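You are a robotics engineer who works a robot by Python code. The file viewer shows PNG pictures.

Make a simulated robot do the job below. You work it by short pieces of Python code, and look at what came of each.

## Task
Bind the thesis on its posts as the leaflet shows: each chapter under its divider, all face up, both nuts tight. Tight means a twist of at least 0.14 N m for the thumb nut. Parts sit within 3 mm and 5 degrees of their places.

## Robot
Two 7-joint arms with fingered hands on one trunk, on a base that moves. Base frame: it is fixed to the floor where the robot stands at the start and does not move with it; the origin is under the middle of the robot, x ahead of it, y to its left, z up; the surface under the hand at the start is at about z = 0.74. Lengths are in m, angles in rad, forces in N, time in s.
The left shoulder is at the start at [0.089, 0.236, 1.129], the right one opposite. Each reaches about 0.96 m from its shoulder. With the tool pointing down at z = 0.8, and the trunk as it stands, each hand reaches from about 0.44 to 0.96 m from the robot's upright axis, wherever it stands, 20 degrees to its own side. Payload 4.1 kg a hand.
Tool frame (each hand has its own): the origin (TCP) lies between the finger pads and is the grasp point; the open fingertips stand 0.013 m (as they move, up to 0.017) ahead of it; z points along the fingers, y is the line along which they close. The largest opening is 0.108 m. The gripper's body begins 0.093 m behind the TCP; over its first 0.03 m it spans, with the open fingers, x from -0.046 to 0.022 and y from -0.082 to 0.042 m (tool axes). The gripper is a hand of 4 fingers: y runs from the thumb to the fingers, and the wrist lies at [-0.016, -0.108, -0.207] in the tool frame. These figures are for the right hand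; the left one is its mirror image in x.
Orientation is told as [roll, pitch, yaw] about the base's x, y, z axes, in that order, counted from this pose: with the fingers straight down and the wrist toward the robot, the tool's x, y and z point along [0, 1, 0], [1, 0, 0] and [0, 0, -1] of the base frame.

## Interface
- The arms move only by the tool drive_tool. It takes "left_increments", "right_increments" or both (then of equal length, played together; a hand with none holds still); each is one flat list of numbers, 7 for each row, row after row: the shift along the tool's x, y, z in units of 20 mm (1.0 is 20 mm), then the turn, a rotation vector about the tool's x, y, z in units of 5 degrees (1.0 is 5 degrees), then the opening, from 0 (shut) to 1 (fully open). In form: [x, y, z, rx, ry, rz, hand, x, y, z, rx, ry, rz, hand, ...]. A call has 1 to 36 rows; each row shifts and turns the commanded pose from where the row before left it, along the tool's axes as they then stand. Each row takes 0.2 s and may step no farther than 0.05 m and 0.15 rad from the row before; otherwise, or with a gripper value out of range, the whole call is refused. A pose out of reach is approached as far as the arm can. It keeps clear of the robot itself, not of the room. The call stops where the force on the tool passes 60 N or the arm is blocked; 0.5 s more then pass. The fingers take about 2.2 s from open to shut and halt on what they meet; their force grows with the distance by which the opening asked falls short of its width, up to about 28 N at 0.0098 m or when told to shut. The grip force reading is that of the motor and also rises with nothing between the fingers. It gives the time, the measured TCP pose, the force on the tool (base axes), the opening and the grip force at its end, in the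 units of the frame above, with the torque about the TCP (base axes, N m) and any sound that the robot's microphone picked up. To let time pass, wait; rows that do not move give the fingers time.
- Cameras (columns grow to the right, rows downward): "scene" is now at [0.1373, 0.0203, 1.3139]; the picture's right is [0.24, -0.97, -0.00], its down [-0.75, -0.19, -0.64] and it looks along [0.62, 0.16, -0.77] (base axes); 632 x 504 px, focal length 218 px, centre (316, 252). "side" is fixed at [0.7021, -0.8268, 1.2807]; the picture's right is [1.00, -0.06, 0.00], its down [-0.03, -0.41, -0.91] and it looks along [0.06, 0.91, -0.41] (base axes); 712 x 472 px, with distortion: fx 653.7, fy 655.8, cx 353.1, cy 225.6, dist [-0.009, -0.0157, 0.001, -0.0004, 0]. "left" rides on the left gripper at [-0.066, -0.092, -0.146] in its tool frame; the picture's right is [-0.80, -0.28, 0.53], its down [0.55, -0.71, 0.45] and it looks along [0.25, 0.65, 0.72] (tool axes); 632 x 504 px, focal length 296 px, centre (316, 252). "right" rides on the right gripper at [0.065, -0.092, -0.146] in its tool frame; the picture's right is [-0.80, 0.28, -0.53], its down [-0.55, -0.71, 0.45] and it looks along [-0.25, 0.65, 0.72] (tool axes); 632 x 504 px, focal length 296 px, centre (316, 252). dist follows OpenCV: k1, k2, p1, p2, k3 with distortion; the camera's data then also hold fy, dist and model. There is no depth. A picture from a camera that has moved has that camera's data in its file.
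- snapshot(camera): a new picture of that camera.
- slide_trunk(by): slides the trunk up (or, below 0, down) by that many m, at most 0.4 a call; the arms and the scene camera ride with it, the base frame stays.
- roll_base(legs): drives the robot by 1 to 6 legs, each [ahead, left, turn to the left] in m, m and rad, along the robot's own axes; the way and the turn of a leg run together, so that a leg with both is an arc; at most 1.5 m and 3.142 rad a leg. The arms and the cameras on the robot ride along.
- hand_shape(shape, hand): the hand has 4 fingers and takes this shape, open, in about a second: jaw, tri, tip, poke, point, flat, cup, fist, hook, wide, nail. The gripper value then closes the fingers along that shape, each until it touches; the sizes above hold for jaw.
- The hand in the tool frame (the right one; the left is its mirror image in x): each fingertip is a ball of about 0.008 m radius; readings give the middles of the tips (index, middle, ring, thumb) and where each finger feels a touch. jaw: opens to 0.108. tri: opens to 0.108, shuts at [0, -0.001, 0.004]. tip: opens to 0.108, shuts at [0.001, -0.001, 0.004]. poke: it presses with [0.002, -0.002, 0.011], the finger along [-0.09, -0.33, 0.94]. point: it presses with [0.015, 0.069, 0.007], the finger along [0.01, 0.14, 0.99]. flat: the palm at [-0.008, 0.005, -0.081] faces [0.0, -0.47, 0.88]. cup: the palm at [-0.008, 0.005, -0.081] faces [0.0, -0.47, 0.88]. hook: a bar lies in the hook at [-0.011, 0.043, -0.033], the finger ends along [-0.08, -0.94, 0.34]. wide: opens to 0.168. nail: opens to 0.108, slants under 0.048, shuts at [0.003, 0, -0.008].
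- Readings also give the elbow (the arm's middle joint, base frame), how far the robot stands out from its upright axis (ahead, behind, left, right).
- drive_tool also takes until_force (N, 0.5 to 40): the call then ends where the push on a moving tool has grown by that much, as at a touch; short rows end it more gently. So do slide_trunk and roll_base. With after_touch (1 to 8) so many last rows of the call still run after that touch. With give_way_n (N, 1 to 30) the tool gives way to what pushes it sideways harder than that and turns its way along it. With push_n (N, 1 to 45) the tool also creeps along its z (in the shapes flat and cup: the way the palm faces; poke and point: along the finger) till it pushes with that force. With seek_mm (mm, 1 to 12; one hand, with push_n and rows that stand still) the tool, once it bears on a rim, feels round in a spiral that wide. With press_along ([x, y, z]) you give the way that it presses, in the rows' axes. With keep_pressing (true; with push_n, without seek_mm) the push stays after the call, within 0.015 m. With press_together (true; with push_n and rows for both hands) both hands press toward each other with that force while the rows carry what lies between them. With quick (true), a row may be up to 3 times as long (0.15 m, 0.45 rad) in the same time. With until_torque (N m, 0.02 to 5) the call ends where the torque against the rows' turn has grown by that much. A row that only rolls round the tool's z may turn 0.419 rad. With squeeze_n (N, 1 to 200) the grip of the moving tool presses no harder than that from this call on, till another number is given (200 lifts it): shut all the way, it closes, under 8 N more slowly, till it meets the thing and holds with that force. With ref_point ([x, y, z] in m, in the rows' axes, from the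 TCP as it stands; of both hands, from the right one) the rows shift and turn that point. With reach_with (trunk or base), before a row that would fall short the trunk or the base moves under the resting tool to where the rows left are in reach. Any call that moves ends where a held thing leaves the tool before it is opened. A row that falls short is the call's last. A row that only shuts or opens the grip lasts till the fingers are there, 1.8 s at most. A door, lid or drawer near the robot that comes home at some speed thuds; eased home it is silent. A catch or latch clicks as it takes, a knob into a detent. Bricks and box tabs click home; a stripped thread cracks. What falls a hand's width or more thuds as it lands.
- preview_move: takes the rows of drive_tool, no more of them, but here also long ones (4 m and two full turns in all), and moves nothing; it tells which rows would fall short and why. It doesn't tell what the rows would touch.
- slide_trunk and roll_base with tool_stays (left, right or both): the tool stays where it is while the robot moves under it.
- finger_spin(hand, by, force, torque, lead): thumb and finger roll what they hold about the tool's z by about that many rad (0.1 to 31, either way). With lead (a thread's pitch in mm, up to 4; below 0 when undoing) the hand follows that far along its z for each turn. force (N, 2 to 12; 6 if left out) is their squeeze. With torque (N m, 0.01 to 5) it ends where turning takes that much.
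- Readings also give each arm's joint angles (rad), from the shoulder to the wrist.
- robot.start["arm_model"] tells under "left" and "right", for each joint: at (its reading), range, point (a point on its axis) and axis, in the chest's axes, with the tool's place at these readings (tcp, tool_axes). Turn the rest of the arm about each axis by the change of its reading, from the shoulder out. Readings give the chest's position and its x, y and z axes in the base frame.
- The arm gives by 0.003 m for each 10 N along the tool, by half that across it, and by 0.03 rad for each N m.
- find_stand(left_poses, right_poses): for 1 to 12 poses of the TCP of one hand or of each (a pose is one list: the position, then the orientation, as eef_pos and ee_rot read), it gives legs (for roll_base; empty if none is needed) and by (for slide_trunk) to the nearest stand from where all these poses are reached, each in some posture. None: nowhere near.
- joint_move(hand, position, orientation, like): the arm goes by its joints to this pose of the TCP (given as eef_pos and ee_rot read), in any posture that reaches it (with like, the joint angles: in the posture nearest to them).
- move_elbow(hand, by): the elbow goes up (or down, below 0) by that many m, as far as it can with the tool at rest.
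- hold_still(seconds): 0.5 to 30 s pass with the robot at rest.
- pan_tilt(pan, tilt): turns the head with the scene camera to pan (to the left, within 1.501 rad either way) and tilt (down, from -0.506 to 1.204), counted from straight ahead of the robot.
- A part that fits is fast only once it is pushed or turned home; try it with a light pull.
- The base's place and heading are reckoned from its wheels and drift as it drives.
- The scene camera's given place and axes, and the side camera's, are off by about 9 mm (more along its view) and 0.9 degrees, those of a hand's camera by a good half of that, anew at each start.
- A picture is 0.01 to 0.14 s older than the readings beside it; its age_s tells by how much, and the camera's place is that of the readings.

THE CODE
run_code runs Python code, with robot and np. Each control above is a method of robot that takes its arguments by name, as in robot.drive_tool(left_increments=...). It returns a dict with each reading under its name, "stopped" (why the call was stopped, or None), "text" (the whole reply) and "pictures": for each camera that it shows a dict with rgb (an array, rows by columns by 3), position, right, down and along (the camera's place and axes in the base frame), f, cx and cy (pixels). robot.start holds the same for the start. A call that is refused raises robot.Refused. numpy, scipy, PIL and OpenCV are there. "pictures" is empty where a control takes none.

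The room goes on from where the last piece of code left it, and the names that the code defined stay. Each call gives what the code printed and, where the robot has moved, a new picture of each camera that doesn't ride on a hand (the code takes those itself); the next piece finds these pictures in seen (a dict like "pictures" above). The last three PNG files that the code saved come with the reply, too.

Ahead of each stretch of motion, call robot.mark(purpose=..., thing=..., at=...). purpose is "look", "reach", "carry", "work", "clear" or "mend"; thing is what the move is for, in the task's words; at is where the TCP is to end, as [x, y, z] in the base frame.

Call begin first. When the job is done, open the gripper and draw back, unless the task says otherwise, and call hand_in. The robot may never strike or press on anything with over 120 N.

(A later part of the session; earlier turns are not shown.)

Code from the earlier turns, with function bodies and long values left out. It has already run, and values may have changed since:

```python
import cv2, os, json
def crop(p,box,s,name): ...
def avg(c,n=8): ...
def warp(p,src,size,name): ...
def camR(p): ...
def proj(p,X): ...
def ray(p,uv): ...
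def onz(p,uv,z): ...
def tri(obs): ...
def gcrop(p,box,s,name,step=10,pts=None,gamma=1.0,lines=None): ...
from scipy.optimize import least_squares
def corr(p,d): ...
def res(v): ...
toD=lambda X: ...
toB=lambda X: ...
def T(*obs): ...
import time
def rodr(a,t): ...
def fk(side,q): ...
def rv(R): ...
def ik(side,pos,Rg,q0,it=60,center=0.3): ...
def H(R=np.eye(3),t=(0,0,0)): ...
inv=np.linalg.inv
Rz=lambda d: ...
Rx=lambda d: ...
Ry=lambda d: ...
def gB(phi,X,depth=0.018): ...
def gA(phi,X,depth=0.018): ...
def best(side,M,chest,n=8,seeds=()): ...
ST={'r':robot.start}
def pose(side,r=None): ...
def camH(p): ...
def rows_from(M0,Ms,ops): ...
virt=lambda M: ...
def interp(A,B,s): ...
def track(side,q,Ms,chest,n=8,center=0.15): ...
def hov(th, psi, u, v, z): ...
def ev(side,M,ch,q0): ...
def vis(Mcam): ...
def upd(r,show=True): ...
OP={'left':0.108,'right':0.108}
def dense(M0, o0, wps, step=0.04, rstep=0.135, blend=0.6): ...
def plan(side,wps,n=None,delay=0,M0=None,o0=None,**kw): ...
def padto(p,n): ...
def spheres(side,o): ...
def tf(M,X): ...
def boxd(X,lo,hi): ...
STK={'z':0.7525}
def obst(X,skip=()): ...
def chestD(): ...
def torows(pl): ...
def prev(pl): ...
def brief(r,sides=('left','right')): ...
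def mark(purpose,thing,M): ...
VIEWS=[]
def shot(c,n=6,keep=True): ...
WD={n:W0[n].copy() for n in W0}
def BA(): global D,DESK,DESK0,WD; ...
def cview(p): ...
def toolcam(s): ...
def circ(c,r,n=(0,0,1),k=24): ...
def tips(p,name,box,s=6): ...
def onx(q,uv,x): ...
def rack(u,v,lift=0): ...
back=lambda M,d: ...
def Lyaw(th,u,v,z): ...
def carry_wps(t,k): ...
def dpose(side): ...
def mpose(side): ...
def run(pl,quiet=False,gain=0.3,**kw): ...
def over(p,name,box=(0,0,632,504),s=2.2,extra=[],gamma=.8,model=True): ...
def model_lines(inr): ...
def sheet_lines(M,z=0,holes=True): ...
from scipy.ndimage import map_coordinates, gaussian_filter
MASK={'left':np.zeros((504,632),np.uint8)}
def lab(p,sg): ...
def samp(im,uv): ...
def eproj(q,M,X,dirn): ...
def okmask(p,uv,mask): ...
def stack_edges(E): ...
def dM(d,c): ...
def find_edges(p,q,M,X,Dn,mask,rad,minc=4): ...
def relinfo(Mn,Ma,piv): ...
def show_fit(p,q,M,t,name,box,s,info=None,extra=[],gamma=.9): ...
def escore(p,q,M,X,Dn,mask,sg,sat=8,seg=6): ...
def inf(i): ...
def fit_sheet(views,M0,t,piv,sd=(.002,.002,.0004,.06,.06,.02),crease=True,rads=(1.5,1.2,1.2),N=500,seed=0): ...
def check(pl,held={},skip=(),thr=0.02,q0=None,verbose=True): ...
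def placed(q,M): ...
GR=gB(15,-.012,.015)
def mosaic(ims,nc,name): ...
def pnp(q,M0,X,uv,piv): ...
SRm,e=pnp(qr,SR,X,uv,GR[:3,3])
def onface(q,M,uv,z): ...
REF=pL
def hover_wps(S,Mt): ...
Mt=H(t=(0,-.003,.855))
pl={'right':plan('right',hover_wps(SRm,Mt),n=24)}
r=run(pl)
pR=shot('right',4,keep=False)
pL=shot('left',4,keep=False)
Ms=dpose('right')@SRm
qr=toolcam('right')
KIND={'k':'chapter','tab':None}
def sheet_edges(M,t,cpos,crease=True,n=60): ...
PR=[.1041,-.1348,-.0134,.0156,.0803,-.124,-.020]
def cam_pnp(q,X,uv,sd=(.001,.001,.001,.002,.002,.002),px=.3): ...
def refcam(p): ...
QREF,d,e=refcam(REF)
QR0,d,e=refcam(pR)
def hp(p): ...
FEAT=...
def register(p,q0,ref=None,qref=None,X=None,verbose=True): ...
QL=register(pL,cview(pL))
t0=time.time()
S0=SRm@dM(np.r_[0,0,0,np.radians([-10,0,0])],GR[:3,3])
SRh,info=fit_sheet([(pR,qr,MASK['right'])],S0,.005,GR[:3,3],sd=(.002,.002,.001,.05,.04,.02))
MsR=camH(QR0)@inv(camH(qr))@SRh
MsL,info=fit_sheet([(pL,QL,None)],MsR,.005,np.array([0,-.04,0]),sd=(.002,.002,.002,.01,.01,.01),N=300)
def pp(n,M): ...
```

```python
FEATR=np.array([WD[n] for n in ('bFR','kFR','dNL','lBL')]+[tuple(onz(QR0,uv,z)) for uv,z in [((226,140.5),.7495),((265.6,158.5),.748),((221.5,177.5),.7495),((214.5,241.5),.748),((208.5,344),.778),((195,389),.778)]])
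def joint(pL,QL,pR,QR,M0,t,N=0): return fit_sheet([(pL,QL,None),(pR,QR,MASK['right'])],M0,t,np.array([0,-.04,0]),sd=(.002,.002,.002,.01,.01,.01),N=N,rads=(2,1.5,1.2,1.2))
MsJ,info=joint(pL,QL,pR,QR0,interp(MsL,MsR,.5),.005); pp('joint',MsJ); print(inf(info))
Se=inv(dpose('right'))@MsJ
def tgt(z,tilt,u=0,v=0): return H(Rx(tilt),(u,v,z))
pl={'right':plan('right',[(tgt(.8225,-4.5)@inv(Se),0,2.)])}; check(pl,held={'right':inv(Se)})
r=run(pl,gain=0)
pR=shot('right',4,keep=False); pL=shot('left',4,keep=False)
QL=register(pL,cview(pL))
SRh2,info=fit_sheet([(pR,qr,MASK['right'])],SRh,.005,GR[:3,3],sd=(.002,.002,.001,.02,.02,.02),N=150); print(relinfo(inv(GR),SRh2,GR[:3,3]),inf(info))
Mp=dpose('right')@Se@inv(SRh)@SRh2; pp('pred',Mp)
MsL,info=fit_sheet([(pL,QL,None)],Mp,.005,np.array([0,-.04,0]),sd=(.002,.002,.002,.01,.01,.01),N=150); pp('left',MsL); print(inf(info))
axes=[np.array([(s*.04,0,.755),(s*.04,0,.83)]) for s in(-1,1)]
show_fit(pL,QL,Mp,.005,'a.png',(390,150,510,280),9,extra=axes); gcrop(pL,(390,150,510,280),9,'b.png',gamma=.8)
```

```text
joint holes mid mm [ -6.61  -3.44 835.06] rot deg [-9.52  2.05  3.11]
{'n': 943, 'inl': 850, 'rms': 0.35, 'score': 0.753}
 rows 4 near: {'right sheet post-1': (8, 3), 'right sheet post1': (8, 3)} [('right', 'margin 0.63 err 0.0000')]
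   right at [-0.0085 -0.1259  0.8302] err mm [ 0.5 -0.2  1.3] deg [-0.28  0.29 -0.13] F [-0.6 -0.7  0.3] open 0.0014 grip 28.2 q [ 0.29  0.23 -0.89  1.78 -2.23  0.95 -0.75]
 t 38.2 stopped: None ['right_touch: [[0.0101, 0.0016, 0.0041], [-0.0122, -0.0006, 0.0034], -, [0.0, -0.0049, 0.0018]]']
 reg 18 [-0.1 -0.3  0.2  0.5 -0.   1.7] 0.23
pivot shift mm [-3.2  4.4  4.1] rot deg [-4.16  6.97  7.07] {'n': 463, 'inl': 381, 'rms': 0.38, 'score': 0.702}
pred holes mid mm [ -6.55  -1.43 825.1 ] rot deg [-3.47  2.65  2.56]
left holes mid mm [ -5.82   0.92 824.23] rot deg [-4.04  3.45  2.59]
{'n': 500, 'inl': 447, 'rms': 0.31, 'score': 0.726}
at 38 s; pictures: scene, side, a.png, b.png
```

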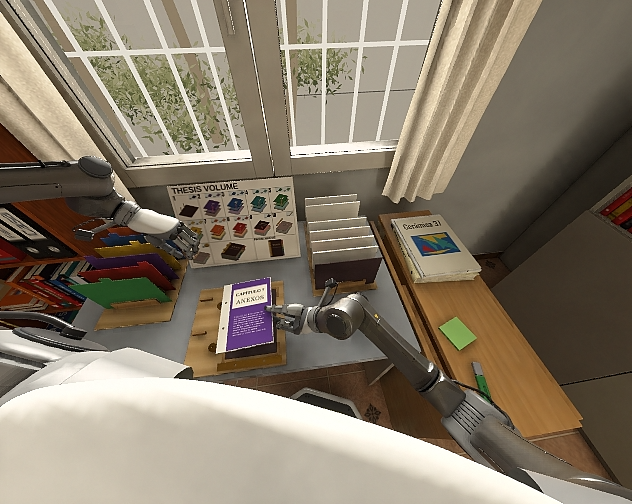

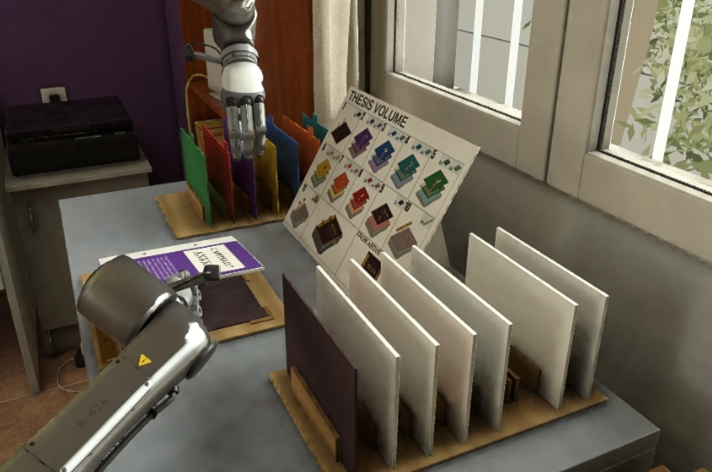

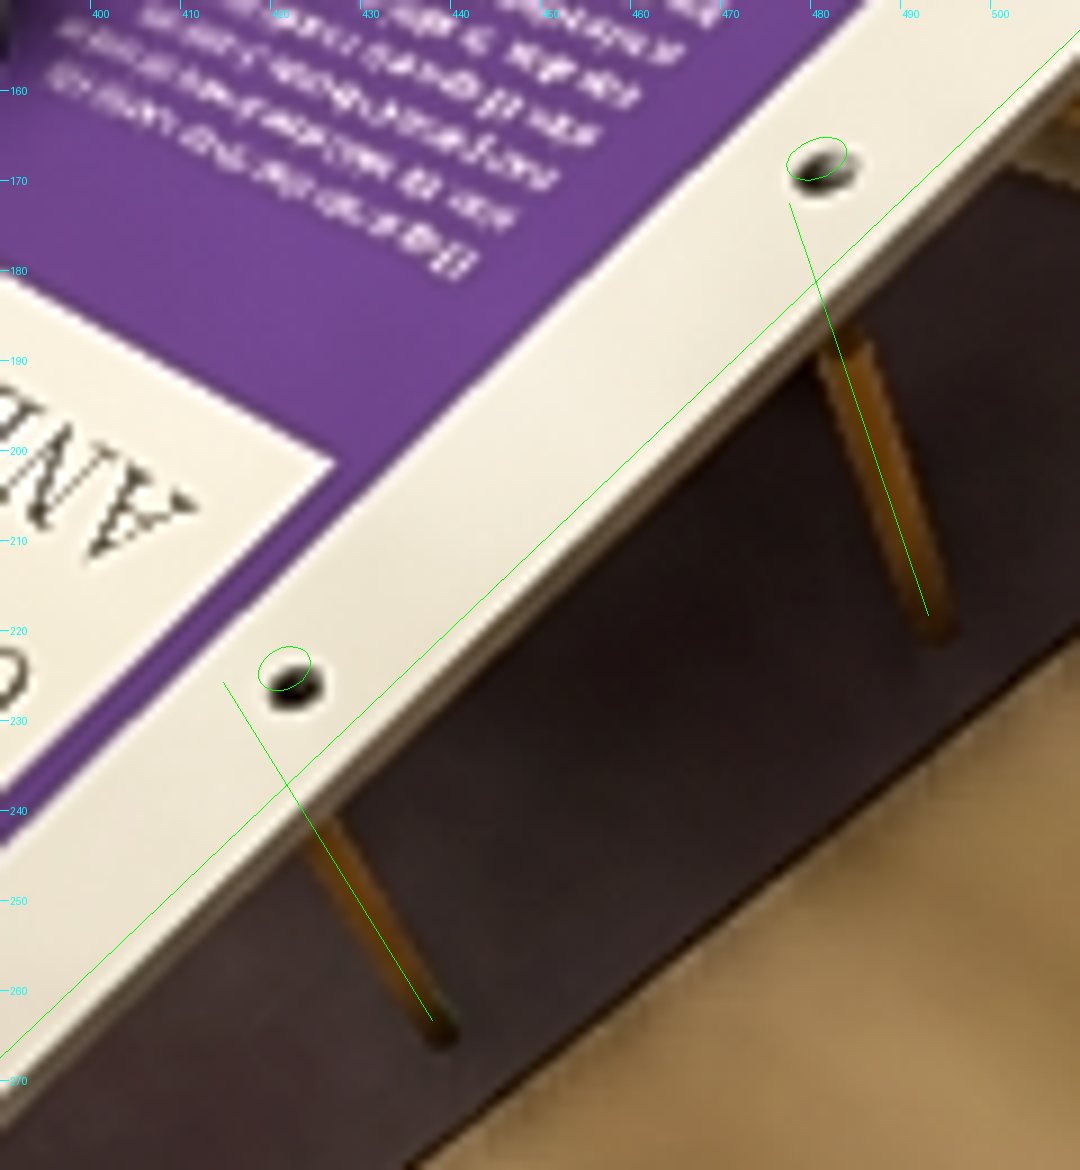

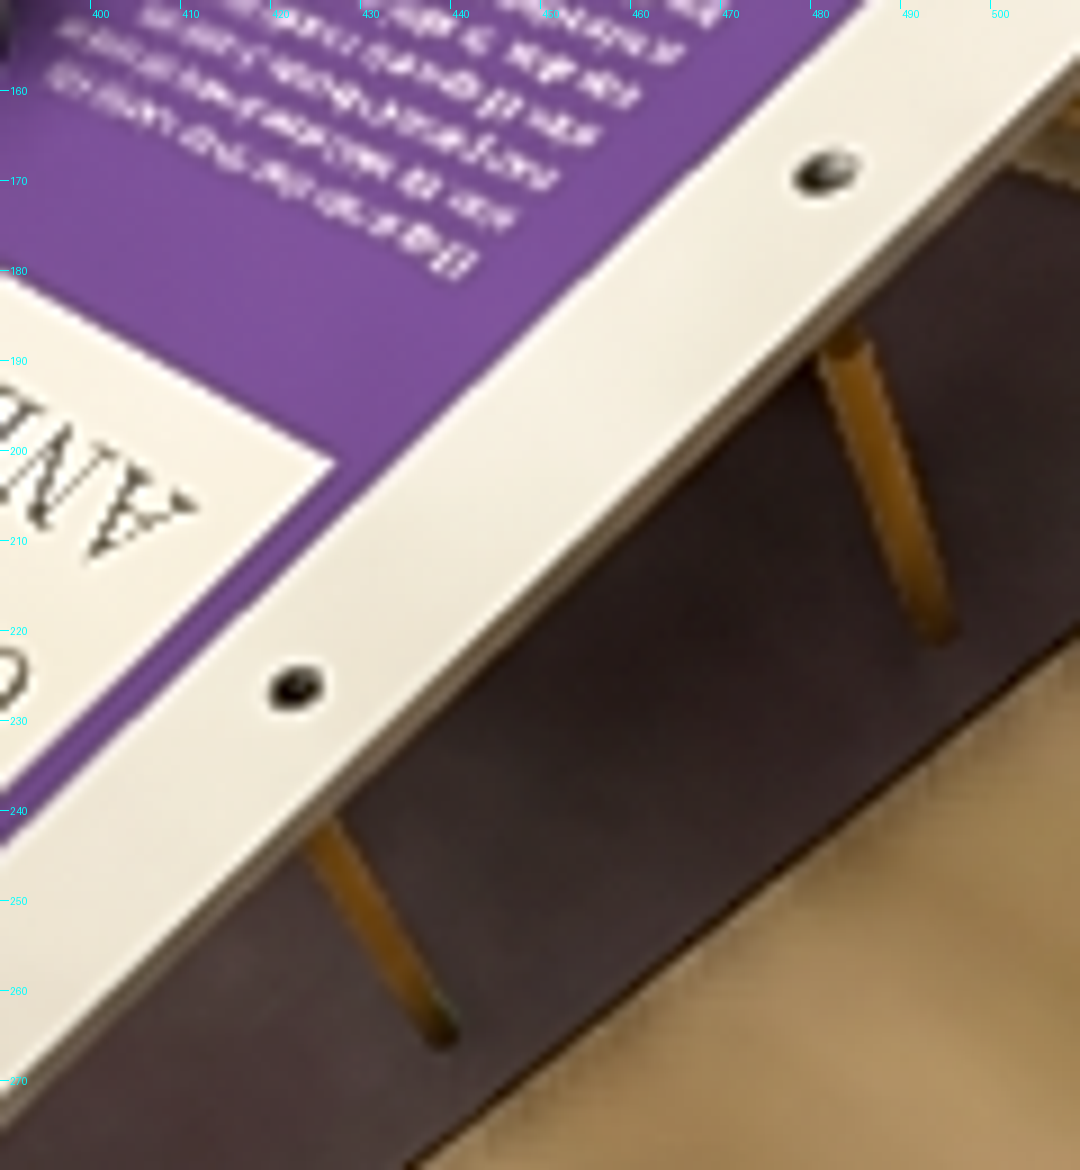

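```python
def inhand(S0,t=.005,N=150,sd=(.002,.002,.001,.03,.03,.03),n=2):
    global pR
    pR=shot('right',n,keep=False); S,info=fit_sheet([(pR,qr,MASK['right'])],S0,t,GR[:3,3],sd=sd,N=N); print(' ',relinfo(inv(GR),S,GR[:3,3]),inf(info),'holes in tool',(S[:3,3]*1000).round(1)); return S
print(ST['r']['right_fingertips'])
S=inhand(SRh2,N=300)
for i in range(3):
    r=robot.hold_still(seconds=0.5); ST['r']=r; print(r['time_s'],r['right_fingertips'],r['right_opening'],r['right_grasp_force']); S=inhand(S)
```

```text
[[0.0088, 0.0055, 0.0038], [-0.0119, 0.0048, 0.0033], [-0.0267, -0.0037, -0.0706], [0.0009, -0.0104, 0.0018]]
  pivot shift mm [-3.1  4.5  4.1] rot deg [-4.09  7.41  7.8 ] {'n': 463, 'inl': 437, 'rms': 0.28, 'score': 0.755} holes in tool [-40.4   5.1 119.2]
38.7 [[0.0073, 0.0059, 0.0042], [-0.0118, 0.0032, 0.0014], [-0.0267, -0.0037, -0.0706], [0.0016, -0.0112, 0.002]] 0.0017 27.3
  pivot shift mm [-3.2  4.4  4.3] rot deg [-4.93  6.91  7.4 ] {'n': 463, 'inl': 436, 'rms': 0.29, 'score': 0.754} holes in tool [-39.8   6.6 119.2]
39.2 [[0.007, 0.0058, 0.0038], [-0.0118, 0.0032, 0.0014], [-0.0267, -0.0037, -0.0706], [0.0016, -0.0112, 0.002]] 0.0022 28.1
  pivot shift mm [-3.   3.3  4.9] rot deg [-3.23 12.55  6.94] {'n': 463, 'inl': 414, 'rms': 0.3, 'score': 0.703} holes in tool [-38.6   2.9 118.6]
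39.8 [[0.0096, 0.0037, 0.0043], [-0.0068, 0.0036, 0.0031], [-0.0267, -0.0037, -0.0706], [0.0016, -0.0112, 0.002]] 0.0 28.4
  pivot shift mm [-6.4  3.6  4.9] rot deg [-2.59  6.31  8.21] {'n': 212, 'inl': 132, 'rms': 0.47, 'score': 0.393} holes in tool [-44.1   1.  117.5]
at 40 s; pictures: scene, side
```

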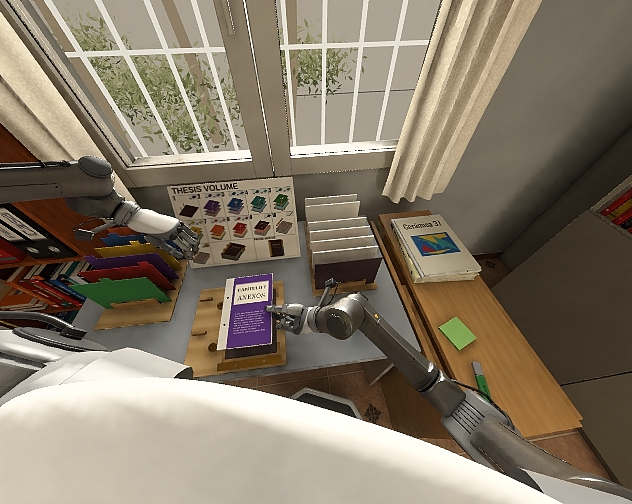

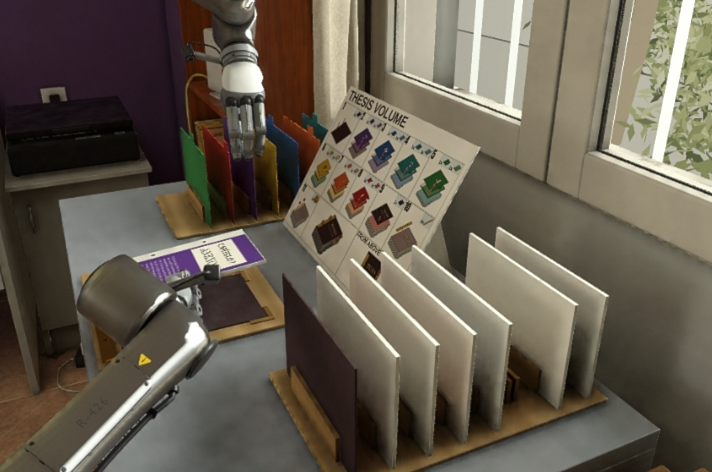

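```python
print(ST['r']['text'])
S=inhand(SRh,N=700,sd=(.003,.003,.0015,.08,.12,.08))
show_fit(pR,qr,S,.005,'a.png',(100,170,500,450),3.5)
pL=shot('left',2,keep=False); gcrop(pL,(280,60,632,330),4,'b.png'); pp('now',dpose('right')@S)
```

```text
time_s: 39.8
left_eef_pos: [0.5827, 0.2446, 0.9341]
left_ee_rot: [0.002, -0.141, -1.37]
left_wrist_force: [-0.4, 0.0, -0.2]
left_mean force: [0.17, 0.26, 0.18]
left_torque: [0.02, -0.02, 0.0]
left_opening: 0.0215
left_grasp_force: 0.0
left_shape: jaw
left_fingertips: [[-0.0089, 0.0196, 0.0042], [0.0096, 0.0189, 0.0034], [0.0284, 0.0186, 0.0008], [0.001, -0.0205, 0.0033]]
left_joint angles: [0.166, 1.81, -0.527, 1.874, 2.587, -0.972, -1.581]
left_elbow: [0.2741, 0.3769, 1.2988]
right_eef_pos: [0.522, -0.0211, 0.8305]
right_ee_rot: [2.004, 1.497, 0.468]
right_wrist_force: [0.0, 0.9, 0.0]
right_mean force: [0.05, -0.36, -0.37]
right_torque: [-0.04, 0.03, 0.02]
right_opening: 0.0
right_grasp_force: 28.4
right_shape: tri
right_fingertips: [[0.0096, 0.0037, 0.0043], [-0.0068, 0.0036, 0.0031], [-0.0267, -0.0037, -0.0706], [0.0016, -0.0112, 0.002]]
right_touch: [[0.0102, -0.0005, 0.0043], [-0.0061, -0.0001, 0.0036], -, [0.0009, -0.0045, 0.003]]
right_joint angles: [0.293, 0.232, -0.892, 1.785, -2.227, 0.949, -0.747]
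right_elbow: [0.3733, -0.5319, 0.8641]
trunk travel left (down, up): [-0.726, 0.214]
robot x, y, heading: [0.1683, -0.2377, 0.0]
stands out: [0.466, 0.289, 0.686, 0.365]
chest position: [0.1716, -0.2338, 1.2192]
chest axes: [[1.0, -0.0004, -0.0024], [0.0004, 1.0, -0.0022], [0.0024, 0.0022, 1.0]]
head pan, tilt: [0.248, 0.876]
  pivot shift mm [-1.1  5.9  2.8] rot deg [-5.67 -2.5   2.46] {'n': 458, 'inl': 455, 'rms': 0.2, 'score': 0.748} holes in tool [-27.1   8.8 123.9]
now holes mid mm [  7.26   0.26 822.88] rot deg [-5.   -6.82 -2.22]
at 40 s; pictures: a.png, b.png
```

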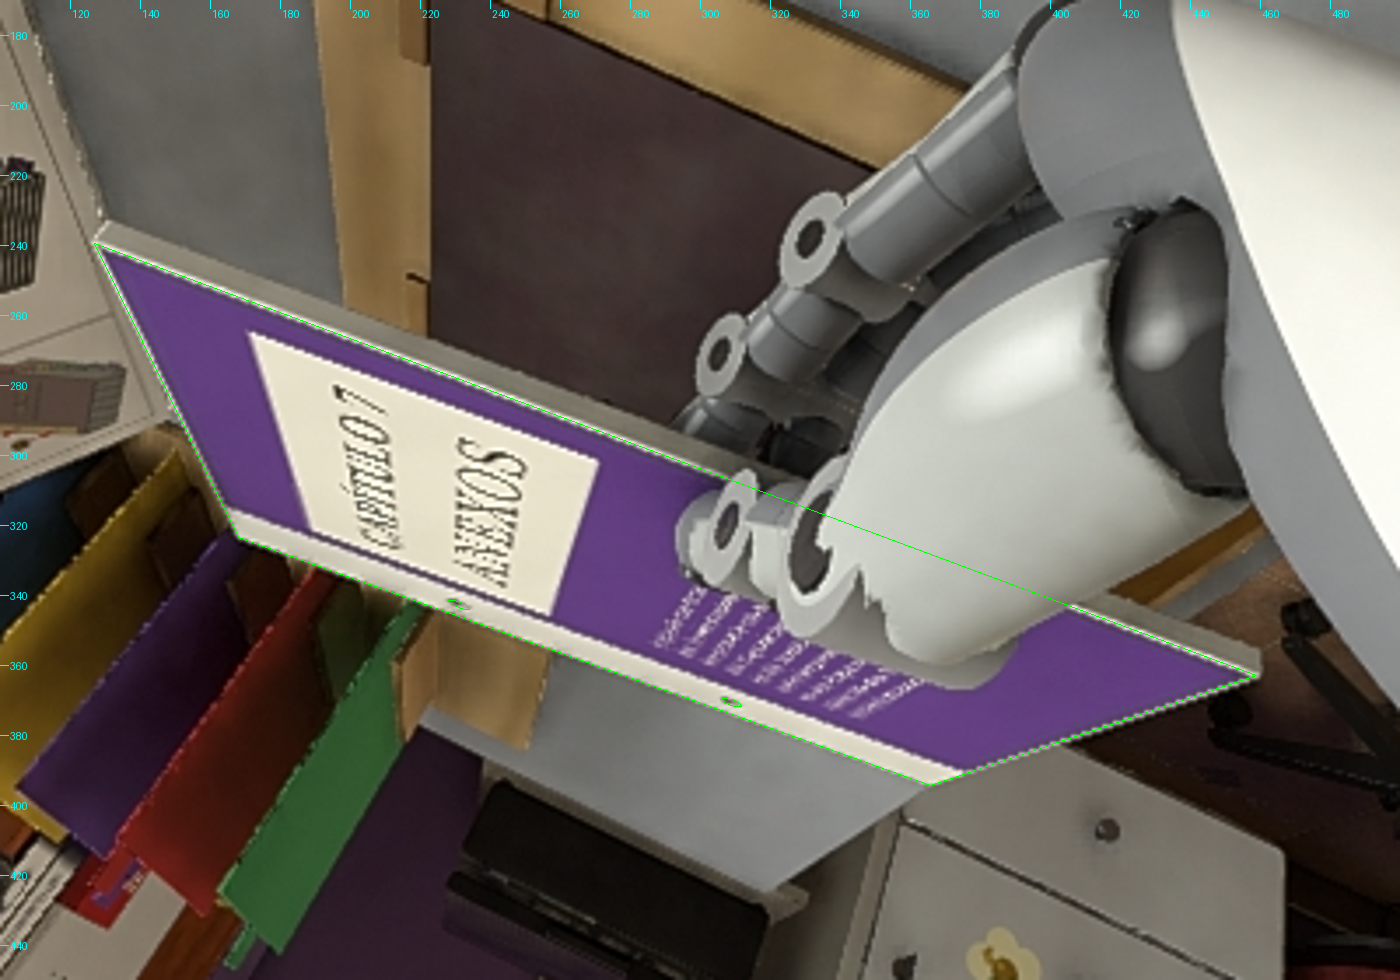

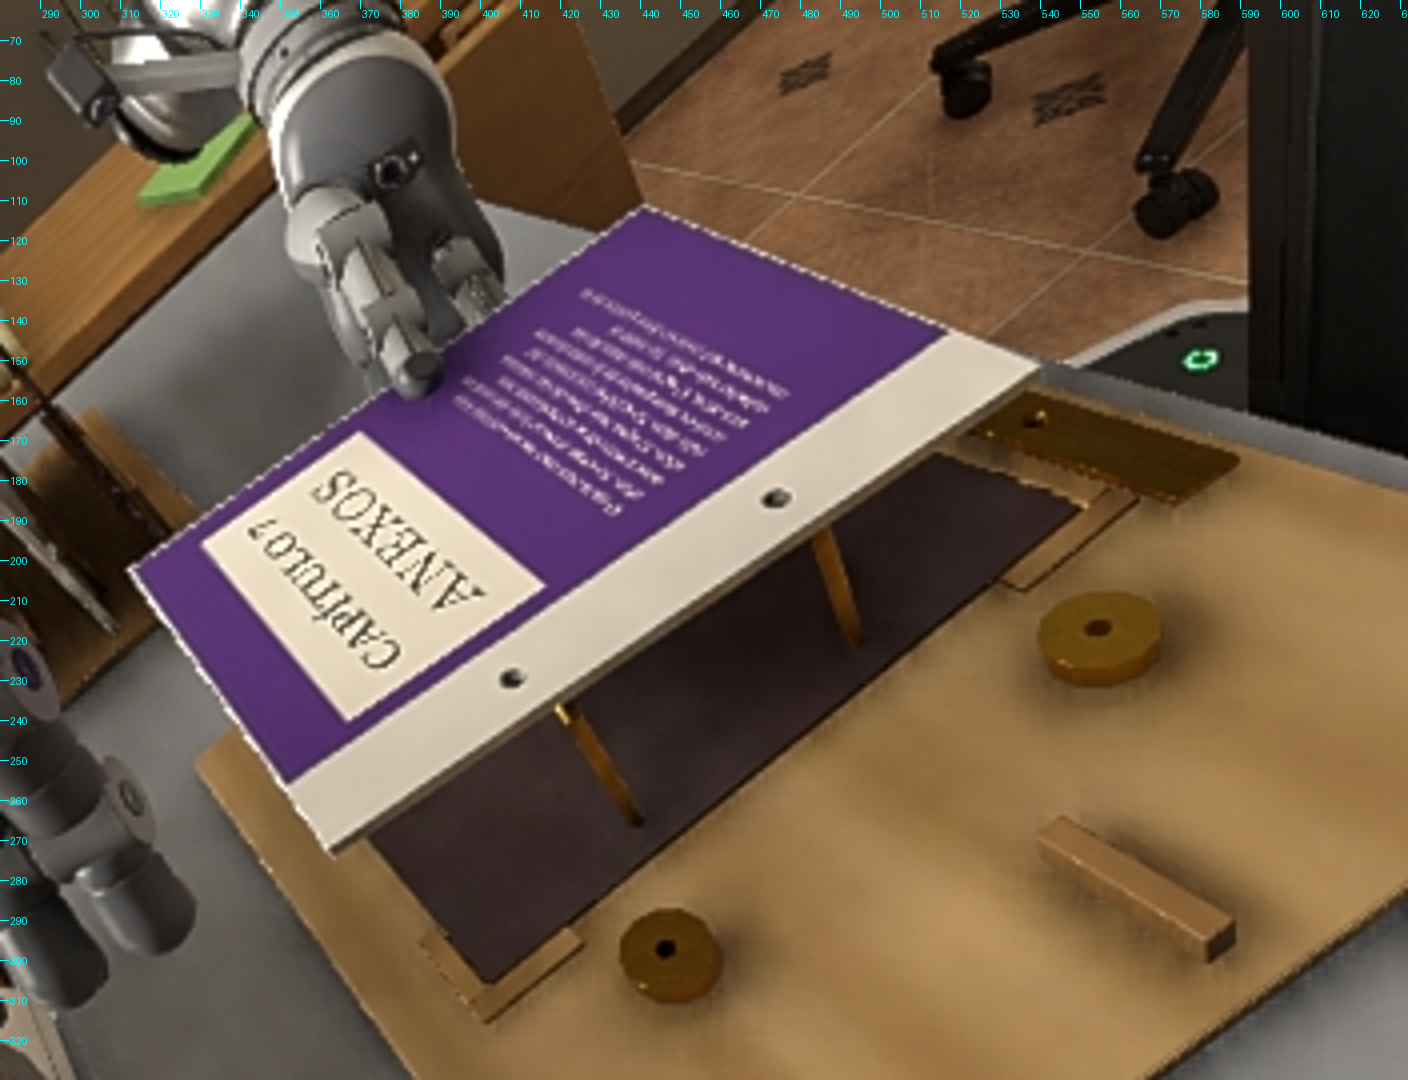

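```python
pl={'right':plan('right',[(H(t=(0,0,.014))@dpose('right'),0,2.)])}
r=run(pl,gain=0,squeeze_n=16)
BIG=(.003,.003,.0015,.08,.1,.06)
S=inhand(S,N=500,sd=BIG); print(r['right_fingertips'])
for i in range(4):
    r=robot.hold_still(seconds=0.5); ST['r']=r; print(r['time_s'],r['right_fingertips'],r['right_opening'],r['right_grasp_force']); S=inhand(S,N=500,sd=BIG)
pp('now',dpose('right')@S)
```

```text
right at [-0.0102 -0.1259  0.8435] err mm [-1.1 -0.2  0.6] deg [-0.34  0.28 -0.19] F [-0.  -0.1  0.3] open 0.0029 grip 16.6 q [ 0.3   0.23 -0.88  1.82 -2.24  0.98 -0.71]
 t 40.9 stopped: None ['right_touch: [[0.0083, -0.0001, 0.0041], [-0.009, 0.0006, 0.0042], -, [0.001, -0.0051, 0.0022]]']
  pivot shift mm [-1.9  6.3  2.7] rot deg [-9.34  1.46  2.88] {'n': 461, 'inl': 451, 'rms': 0.24, 'score': 0.747} holes in tool [-29.   17.3 122.8]
[[0.0093, 0.0048, 0.0041], [-0.0083, 0.0047, 0.0029], [-0.0267, -0.0037, -0.0706], [0.0016, -0.0112, 0.002]]
41.4 [[0.0093, 0.0048, 0.0041], [-0.0083, 0.0047, 0.0029], [-0.0267, -0.0037, -0.0706], [0.0012, -0.0106, 0.0032]] 0.0025 16.5
  pivot shift mm [-2.   6.6  2.7] rot deg [-11.57   2.09   2.75] {'n': 462, 'inl': 437, 'rms': 0.25, 'score': 0.75} holes in tool [-28.8  22.  122.2]
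41.9 [[0.0101, 0.0047, 0.0038], [-0.0083, 0.0047, 0.0029], [-0.0267, -0.0037, -0.0706], [0.0012, -0.0106, 0.0032]] 0.0017 16.3
  pivot shift mm [-1.8  6.7  2.6] rot deg [-11.8    1.87   3.27] {'n': 462, 'inl': 438, 'rms': 0.25, 'score': 0.752} holes in tool [-29.7  22.5 122.1]
42.4 [[0.0101, 0.0047, 0.0038], [-0.0083, 0.0047, 0.0029], [-0.0267, -0.0037, -0.0706], [0.0012, -0.0106, 0.0032]] 0.0012 16.3
  pivot shift mm [-1.7  6.8  2.5] rot deg [-12.05   1.86   3.27] {'n': 462, 'inl': 435, 'rms': 0.26, 'score': 0.752} holes in tool [-29.6  23.1 122. ]
42.9 [[0.0101, 0.0047, 0.0038], [-0.0083, 0.0047, 0.0029], [-0.0267, -0.0037, -0.0706], [0.0012, -0.0106, 0.0032]] 0.0021 15.6
  pivot shift mm [-1.8  6.6  2.5] rot deg [-11.63   1.72   3.08] {'n': 461, 'inl': 436, 'rms': 0.25, 'score': 0.751} holes in tool [-29.3  22.2 122.1]
now holes mid mm [  5.65  -0.54 823.28] rot deg [-10.81  -2.36  -1.79]
at 43 s; pictures: scene, side
```

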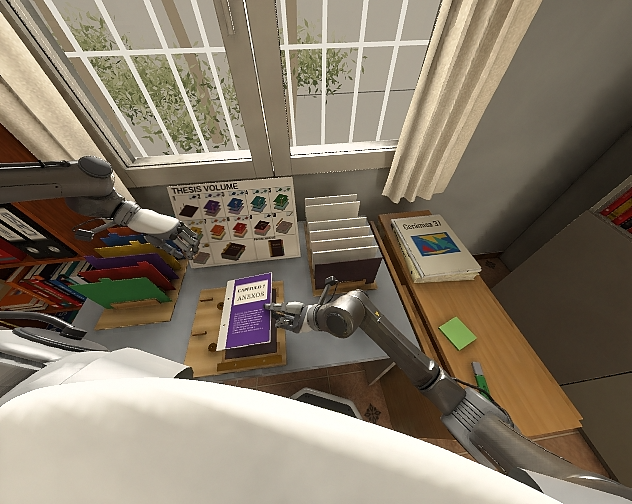

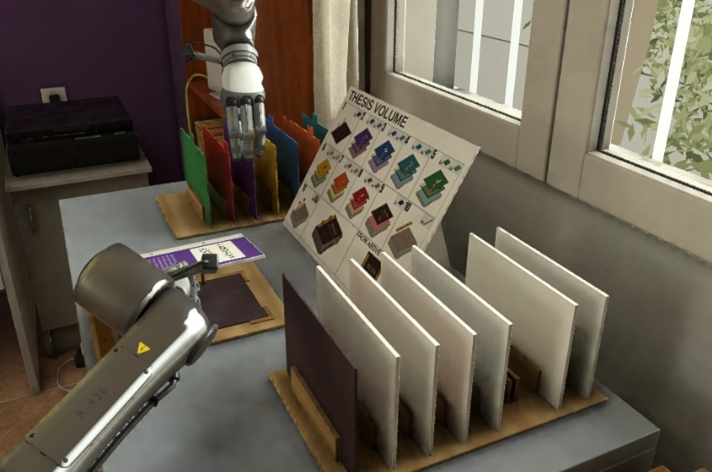

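```python
ZP=.8137; STK['z']=.7506; ZT=.8963
def measure(S,t=.005,show=True,N=250):
    global pL,pR,QL
    pR=shot('right',3,keep=False); pL=shot('left',3,keep=False)
    S,i1=fit_sheet([(pR,qr,MASK['right'])],S,t,GR[:3,3],sd=BIG,N=N*2); print(' in hand',relinfo(inv(GR),S,GR[:3,3]),inf(i1))
    QL=register(pL,cview(pL)); Mr=interp(dpose('right'),camH(cview(pR))@inv(camH(qr)),.5)@S; pp(' right',Mr)
    Ml,i2=fit_sheet([(pL,QL,None)],Mr,t,np.array([0,-.04,0]),sd=(.002,.002,.002,.008,.008,.008),N=N); pp(' left',Ml); print(' ',inf(i2))
    if show:
        show_fit(pR,qr,S,t,'a.png',(110,190,490,450),3,i1)
        show_fit(pL,QL,Ml,t,'b.png',(300,70,570,300),4.5,i2,extra=axes)
    return S,Mr,Ml
S,Mr,Ml=measure(S)
show_fit(pL,QL,Ml,.005,'c.png',(390,150,510,280),9,extra=axes)
```

```text
in hand pivot shift mm [-1.8  6.6  2.5] rot deg [-11.63   1.72   3.08] {'n': 461, 'inl': 436, 'rms': 0.25, 'score': 0.752}
 reg 18 [-0.2 -0.2  0.4  0.6  0.2  1.5] 0.2
 right holes mid mm [  4.84  -1.02 822.21] rot deg [-10.96  -2.23  -1.75]
 left holes mid mm [  4.87  -2.77 821.65] rot deg [-11.03  -2.34  -1.86]
  {'n': 480, 'inl': 436, 'rms': 0.3, 'score': 0.75}
at 43 s; pictures: a.png, b.png, c.png
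```

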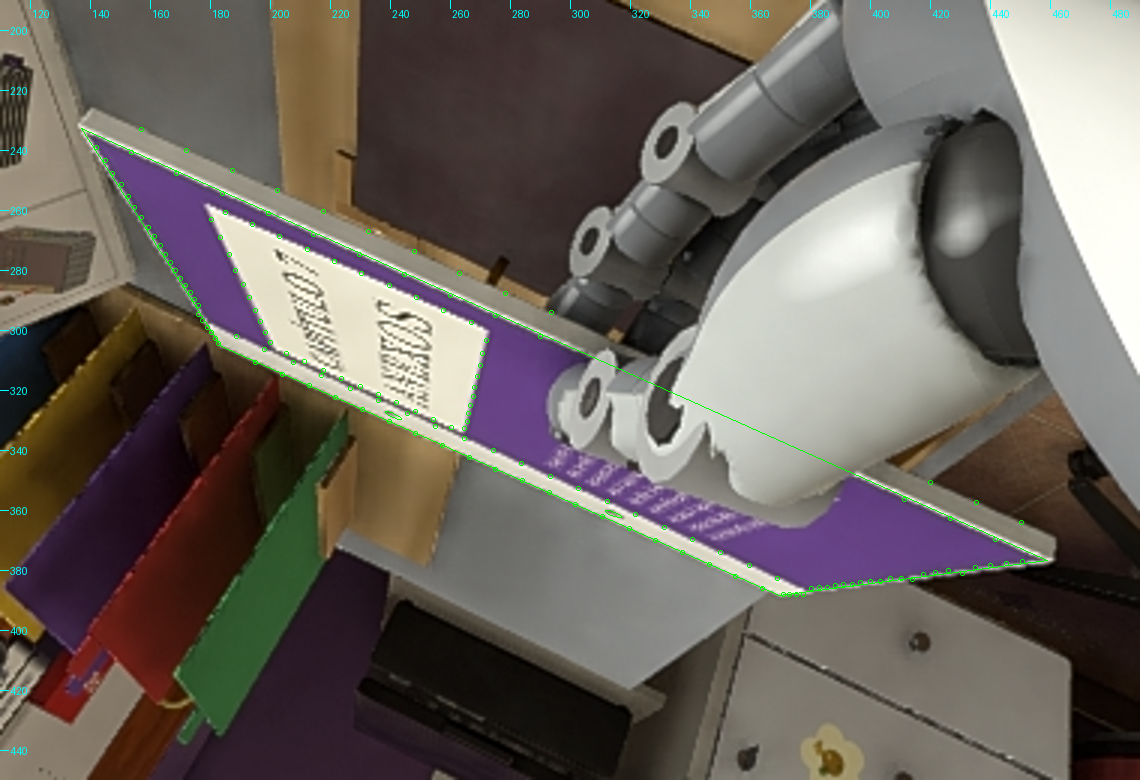

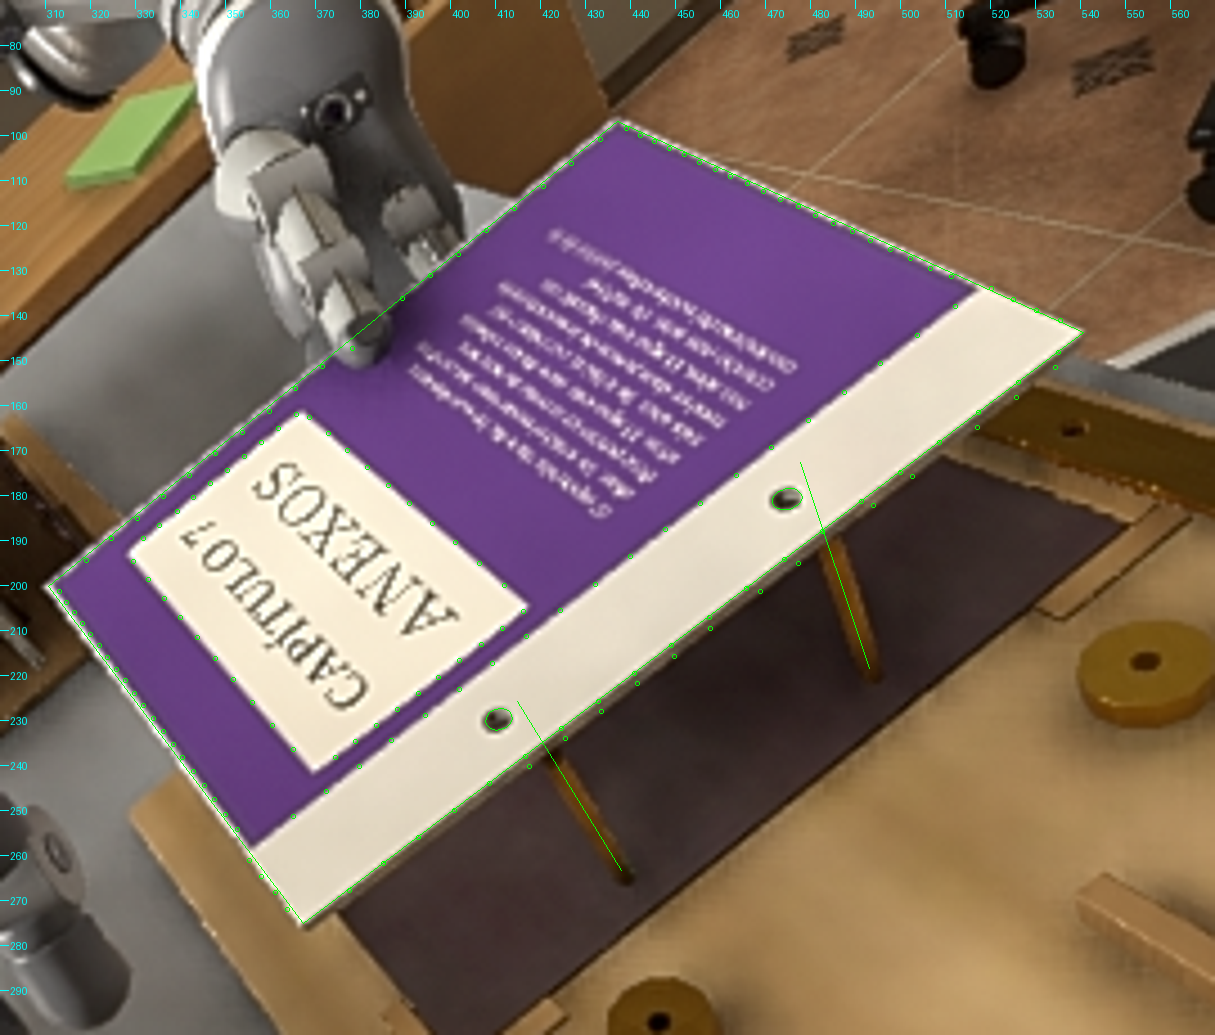

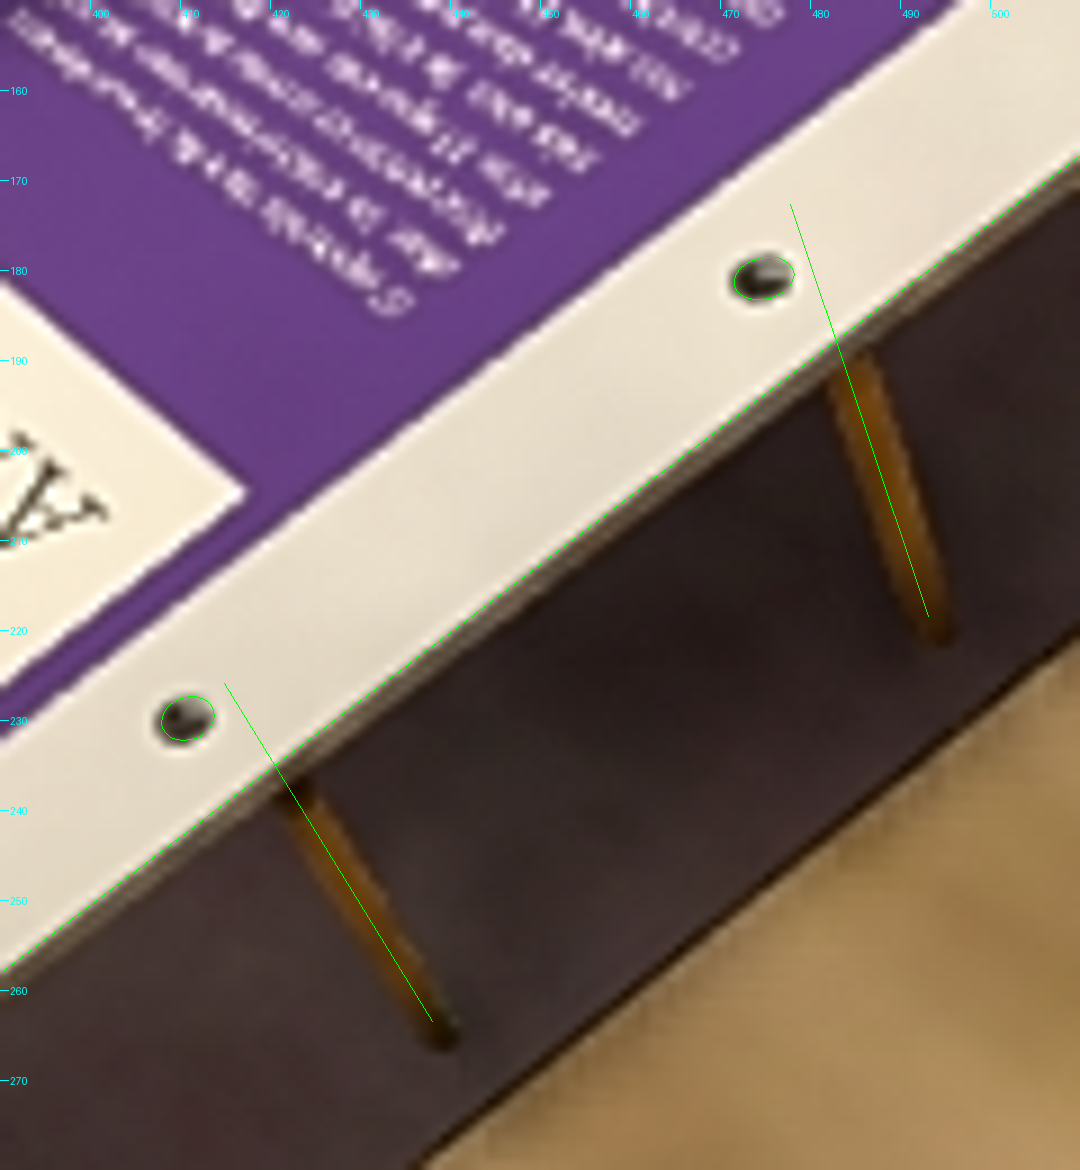

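```python
Me=interp(Ml,Mr,.25); Se=inv(dpose('right'))@Me
def lin(side,pts,M0=None):
    # pts: (M,opening,rows), eased
    out=[]; A=dpose(side) if M0 is None else M0; o0=OP[side]
    for M,o,n in pts:
        for i in range(n): f=(i+1)/n; out.append((interp(A,M,f),o0+(o-o0)*f))
        A=M; o0=o
    return out
pl={'right':lin('right',[(tgt(.8215,-6,0,.0002)@inv(Se),0,4),(tgt(.8125,-6,0,.0002)@inv(Se),0,4),(tgt(.803,-6,0,.0002)@inv(Se),0,3)])}
check(pl); mark('carry','chapter 7 (purple) onto the posts',pl['right'][-1][0])
r=run(pl,gain=0); print(r['right_wrist_force'],r['right_torque'])
S,Mr,Ml=measure(S)
gcrop(pL,(390,160,520,290),9,'c.png',gamma=.8)
```

```text
rows 11 near: {'right desk': (20, 10), 'right board': (16, 10), 'right stack': (19, 10)} [('right', 'margin 0.64 err 0.0000')]
   right at [-0.0102 -0.1257  0.8142] err mm [-0.6 -0.8  0.5] deg [0.04 0.01 0.34] F [-0.2 -0.   0.3] open 0.0013 grip 16.3 q [ 0.28  0.24 -0.91  1.68 -2.04  0.87 -0.91]
 t 45.6 stopped: None ['right_touch: [[0.0102, 0.0, 0.0055], [-0.0081, -0.0012, 0.0042], -, [0.0009, -0.0064, 0.0027]]']
[-0.2, -0.1, 0.3] [-0.09, -0.01, 0.01]
 in hand pivot shift mm [-1.8  6.5  2.6] rot deg [-12.39   2.02   3.07] {'n': 462, 'inl': 459, 'rms': 0.24, 'score': 0.754}
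 reg 18 [-0.2 -0.1  0.4  0.6 -0.   0.8] 0.4
 right holes mid mm [  0.03   1.06 802.82] rot deg [-6.57  0.32  0.14]
 left holes mid mm [  0.3   -0.83 802.36] rot deg [-6.49  0.04  0.15]
  {'n': 484, 'inl': 439, 'rms': 0.3, 'score': 0.75}
at 46 s; pictures: scene, side, a.png, b.png, c.png
```

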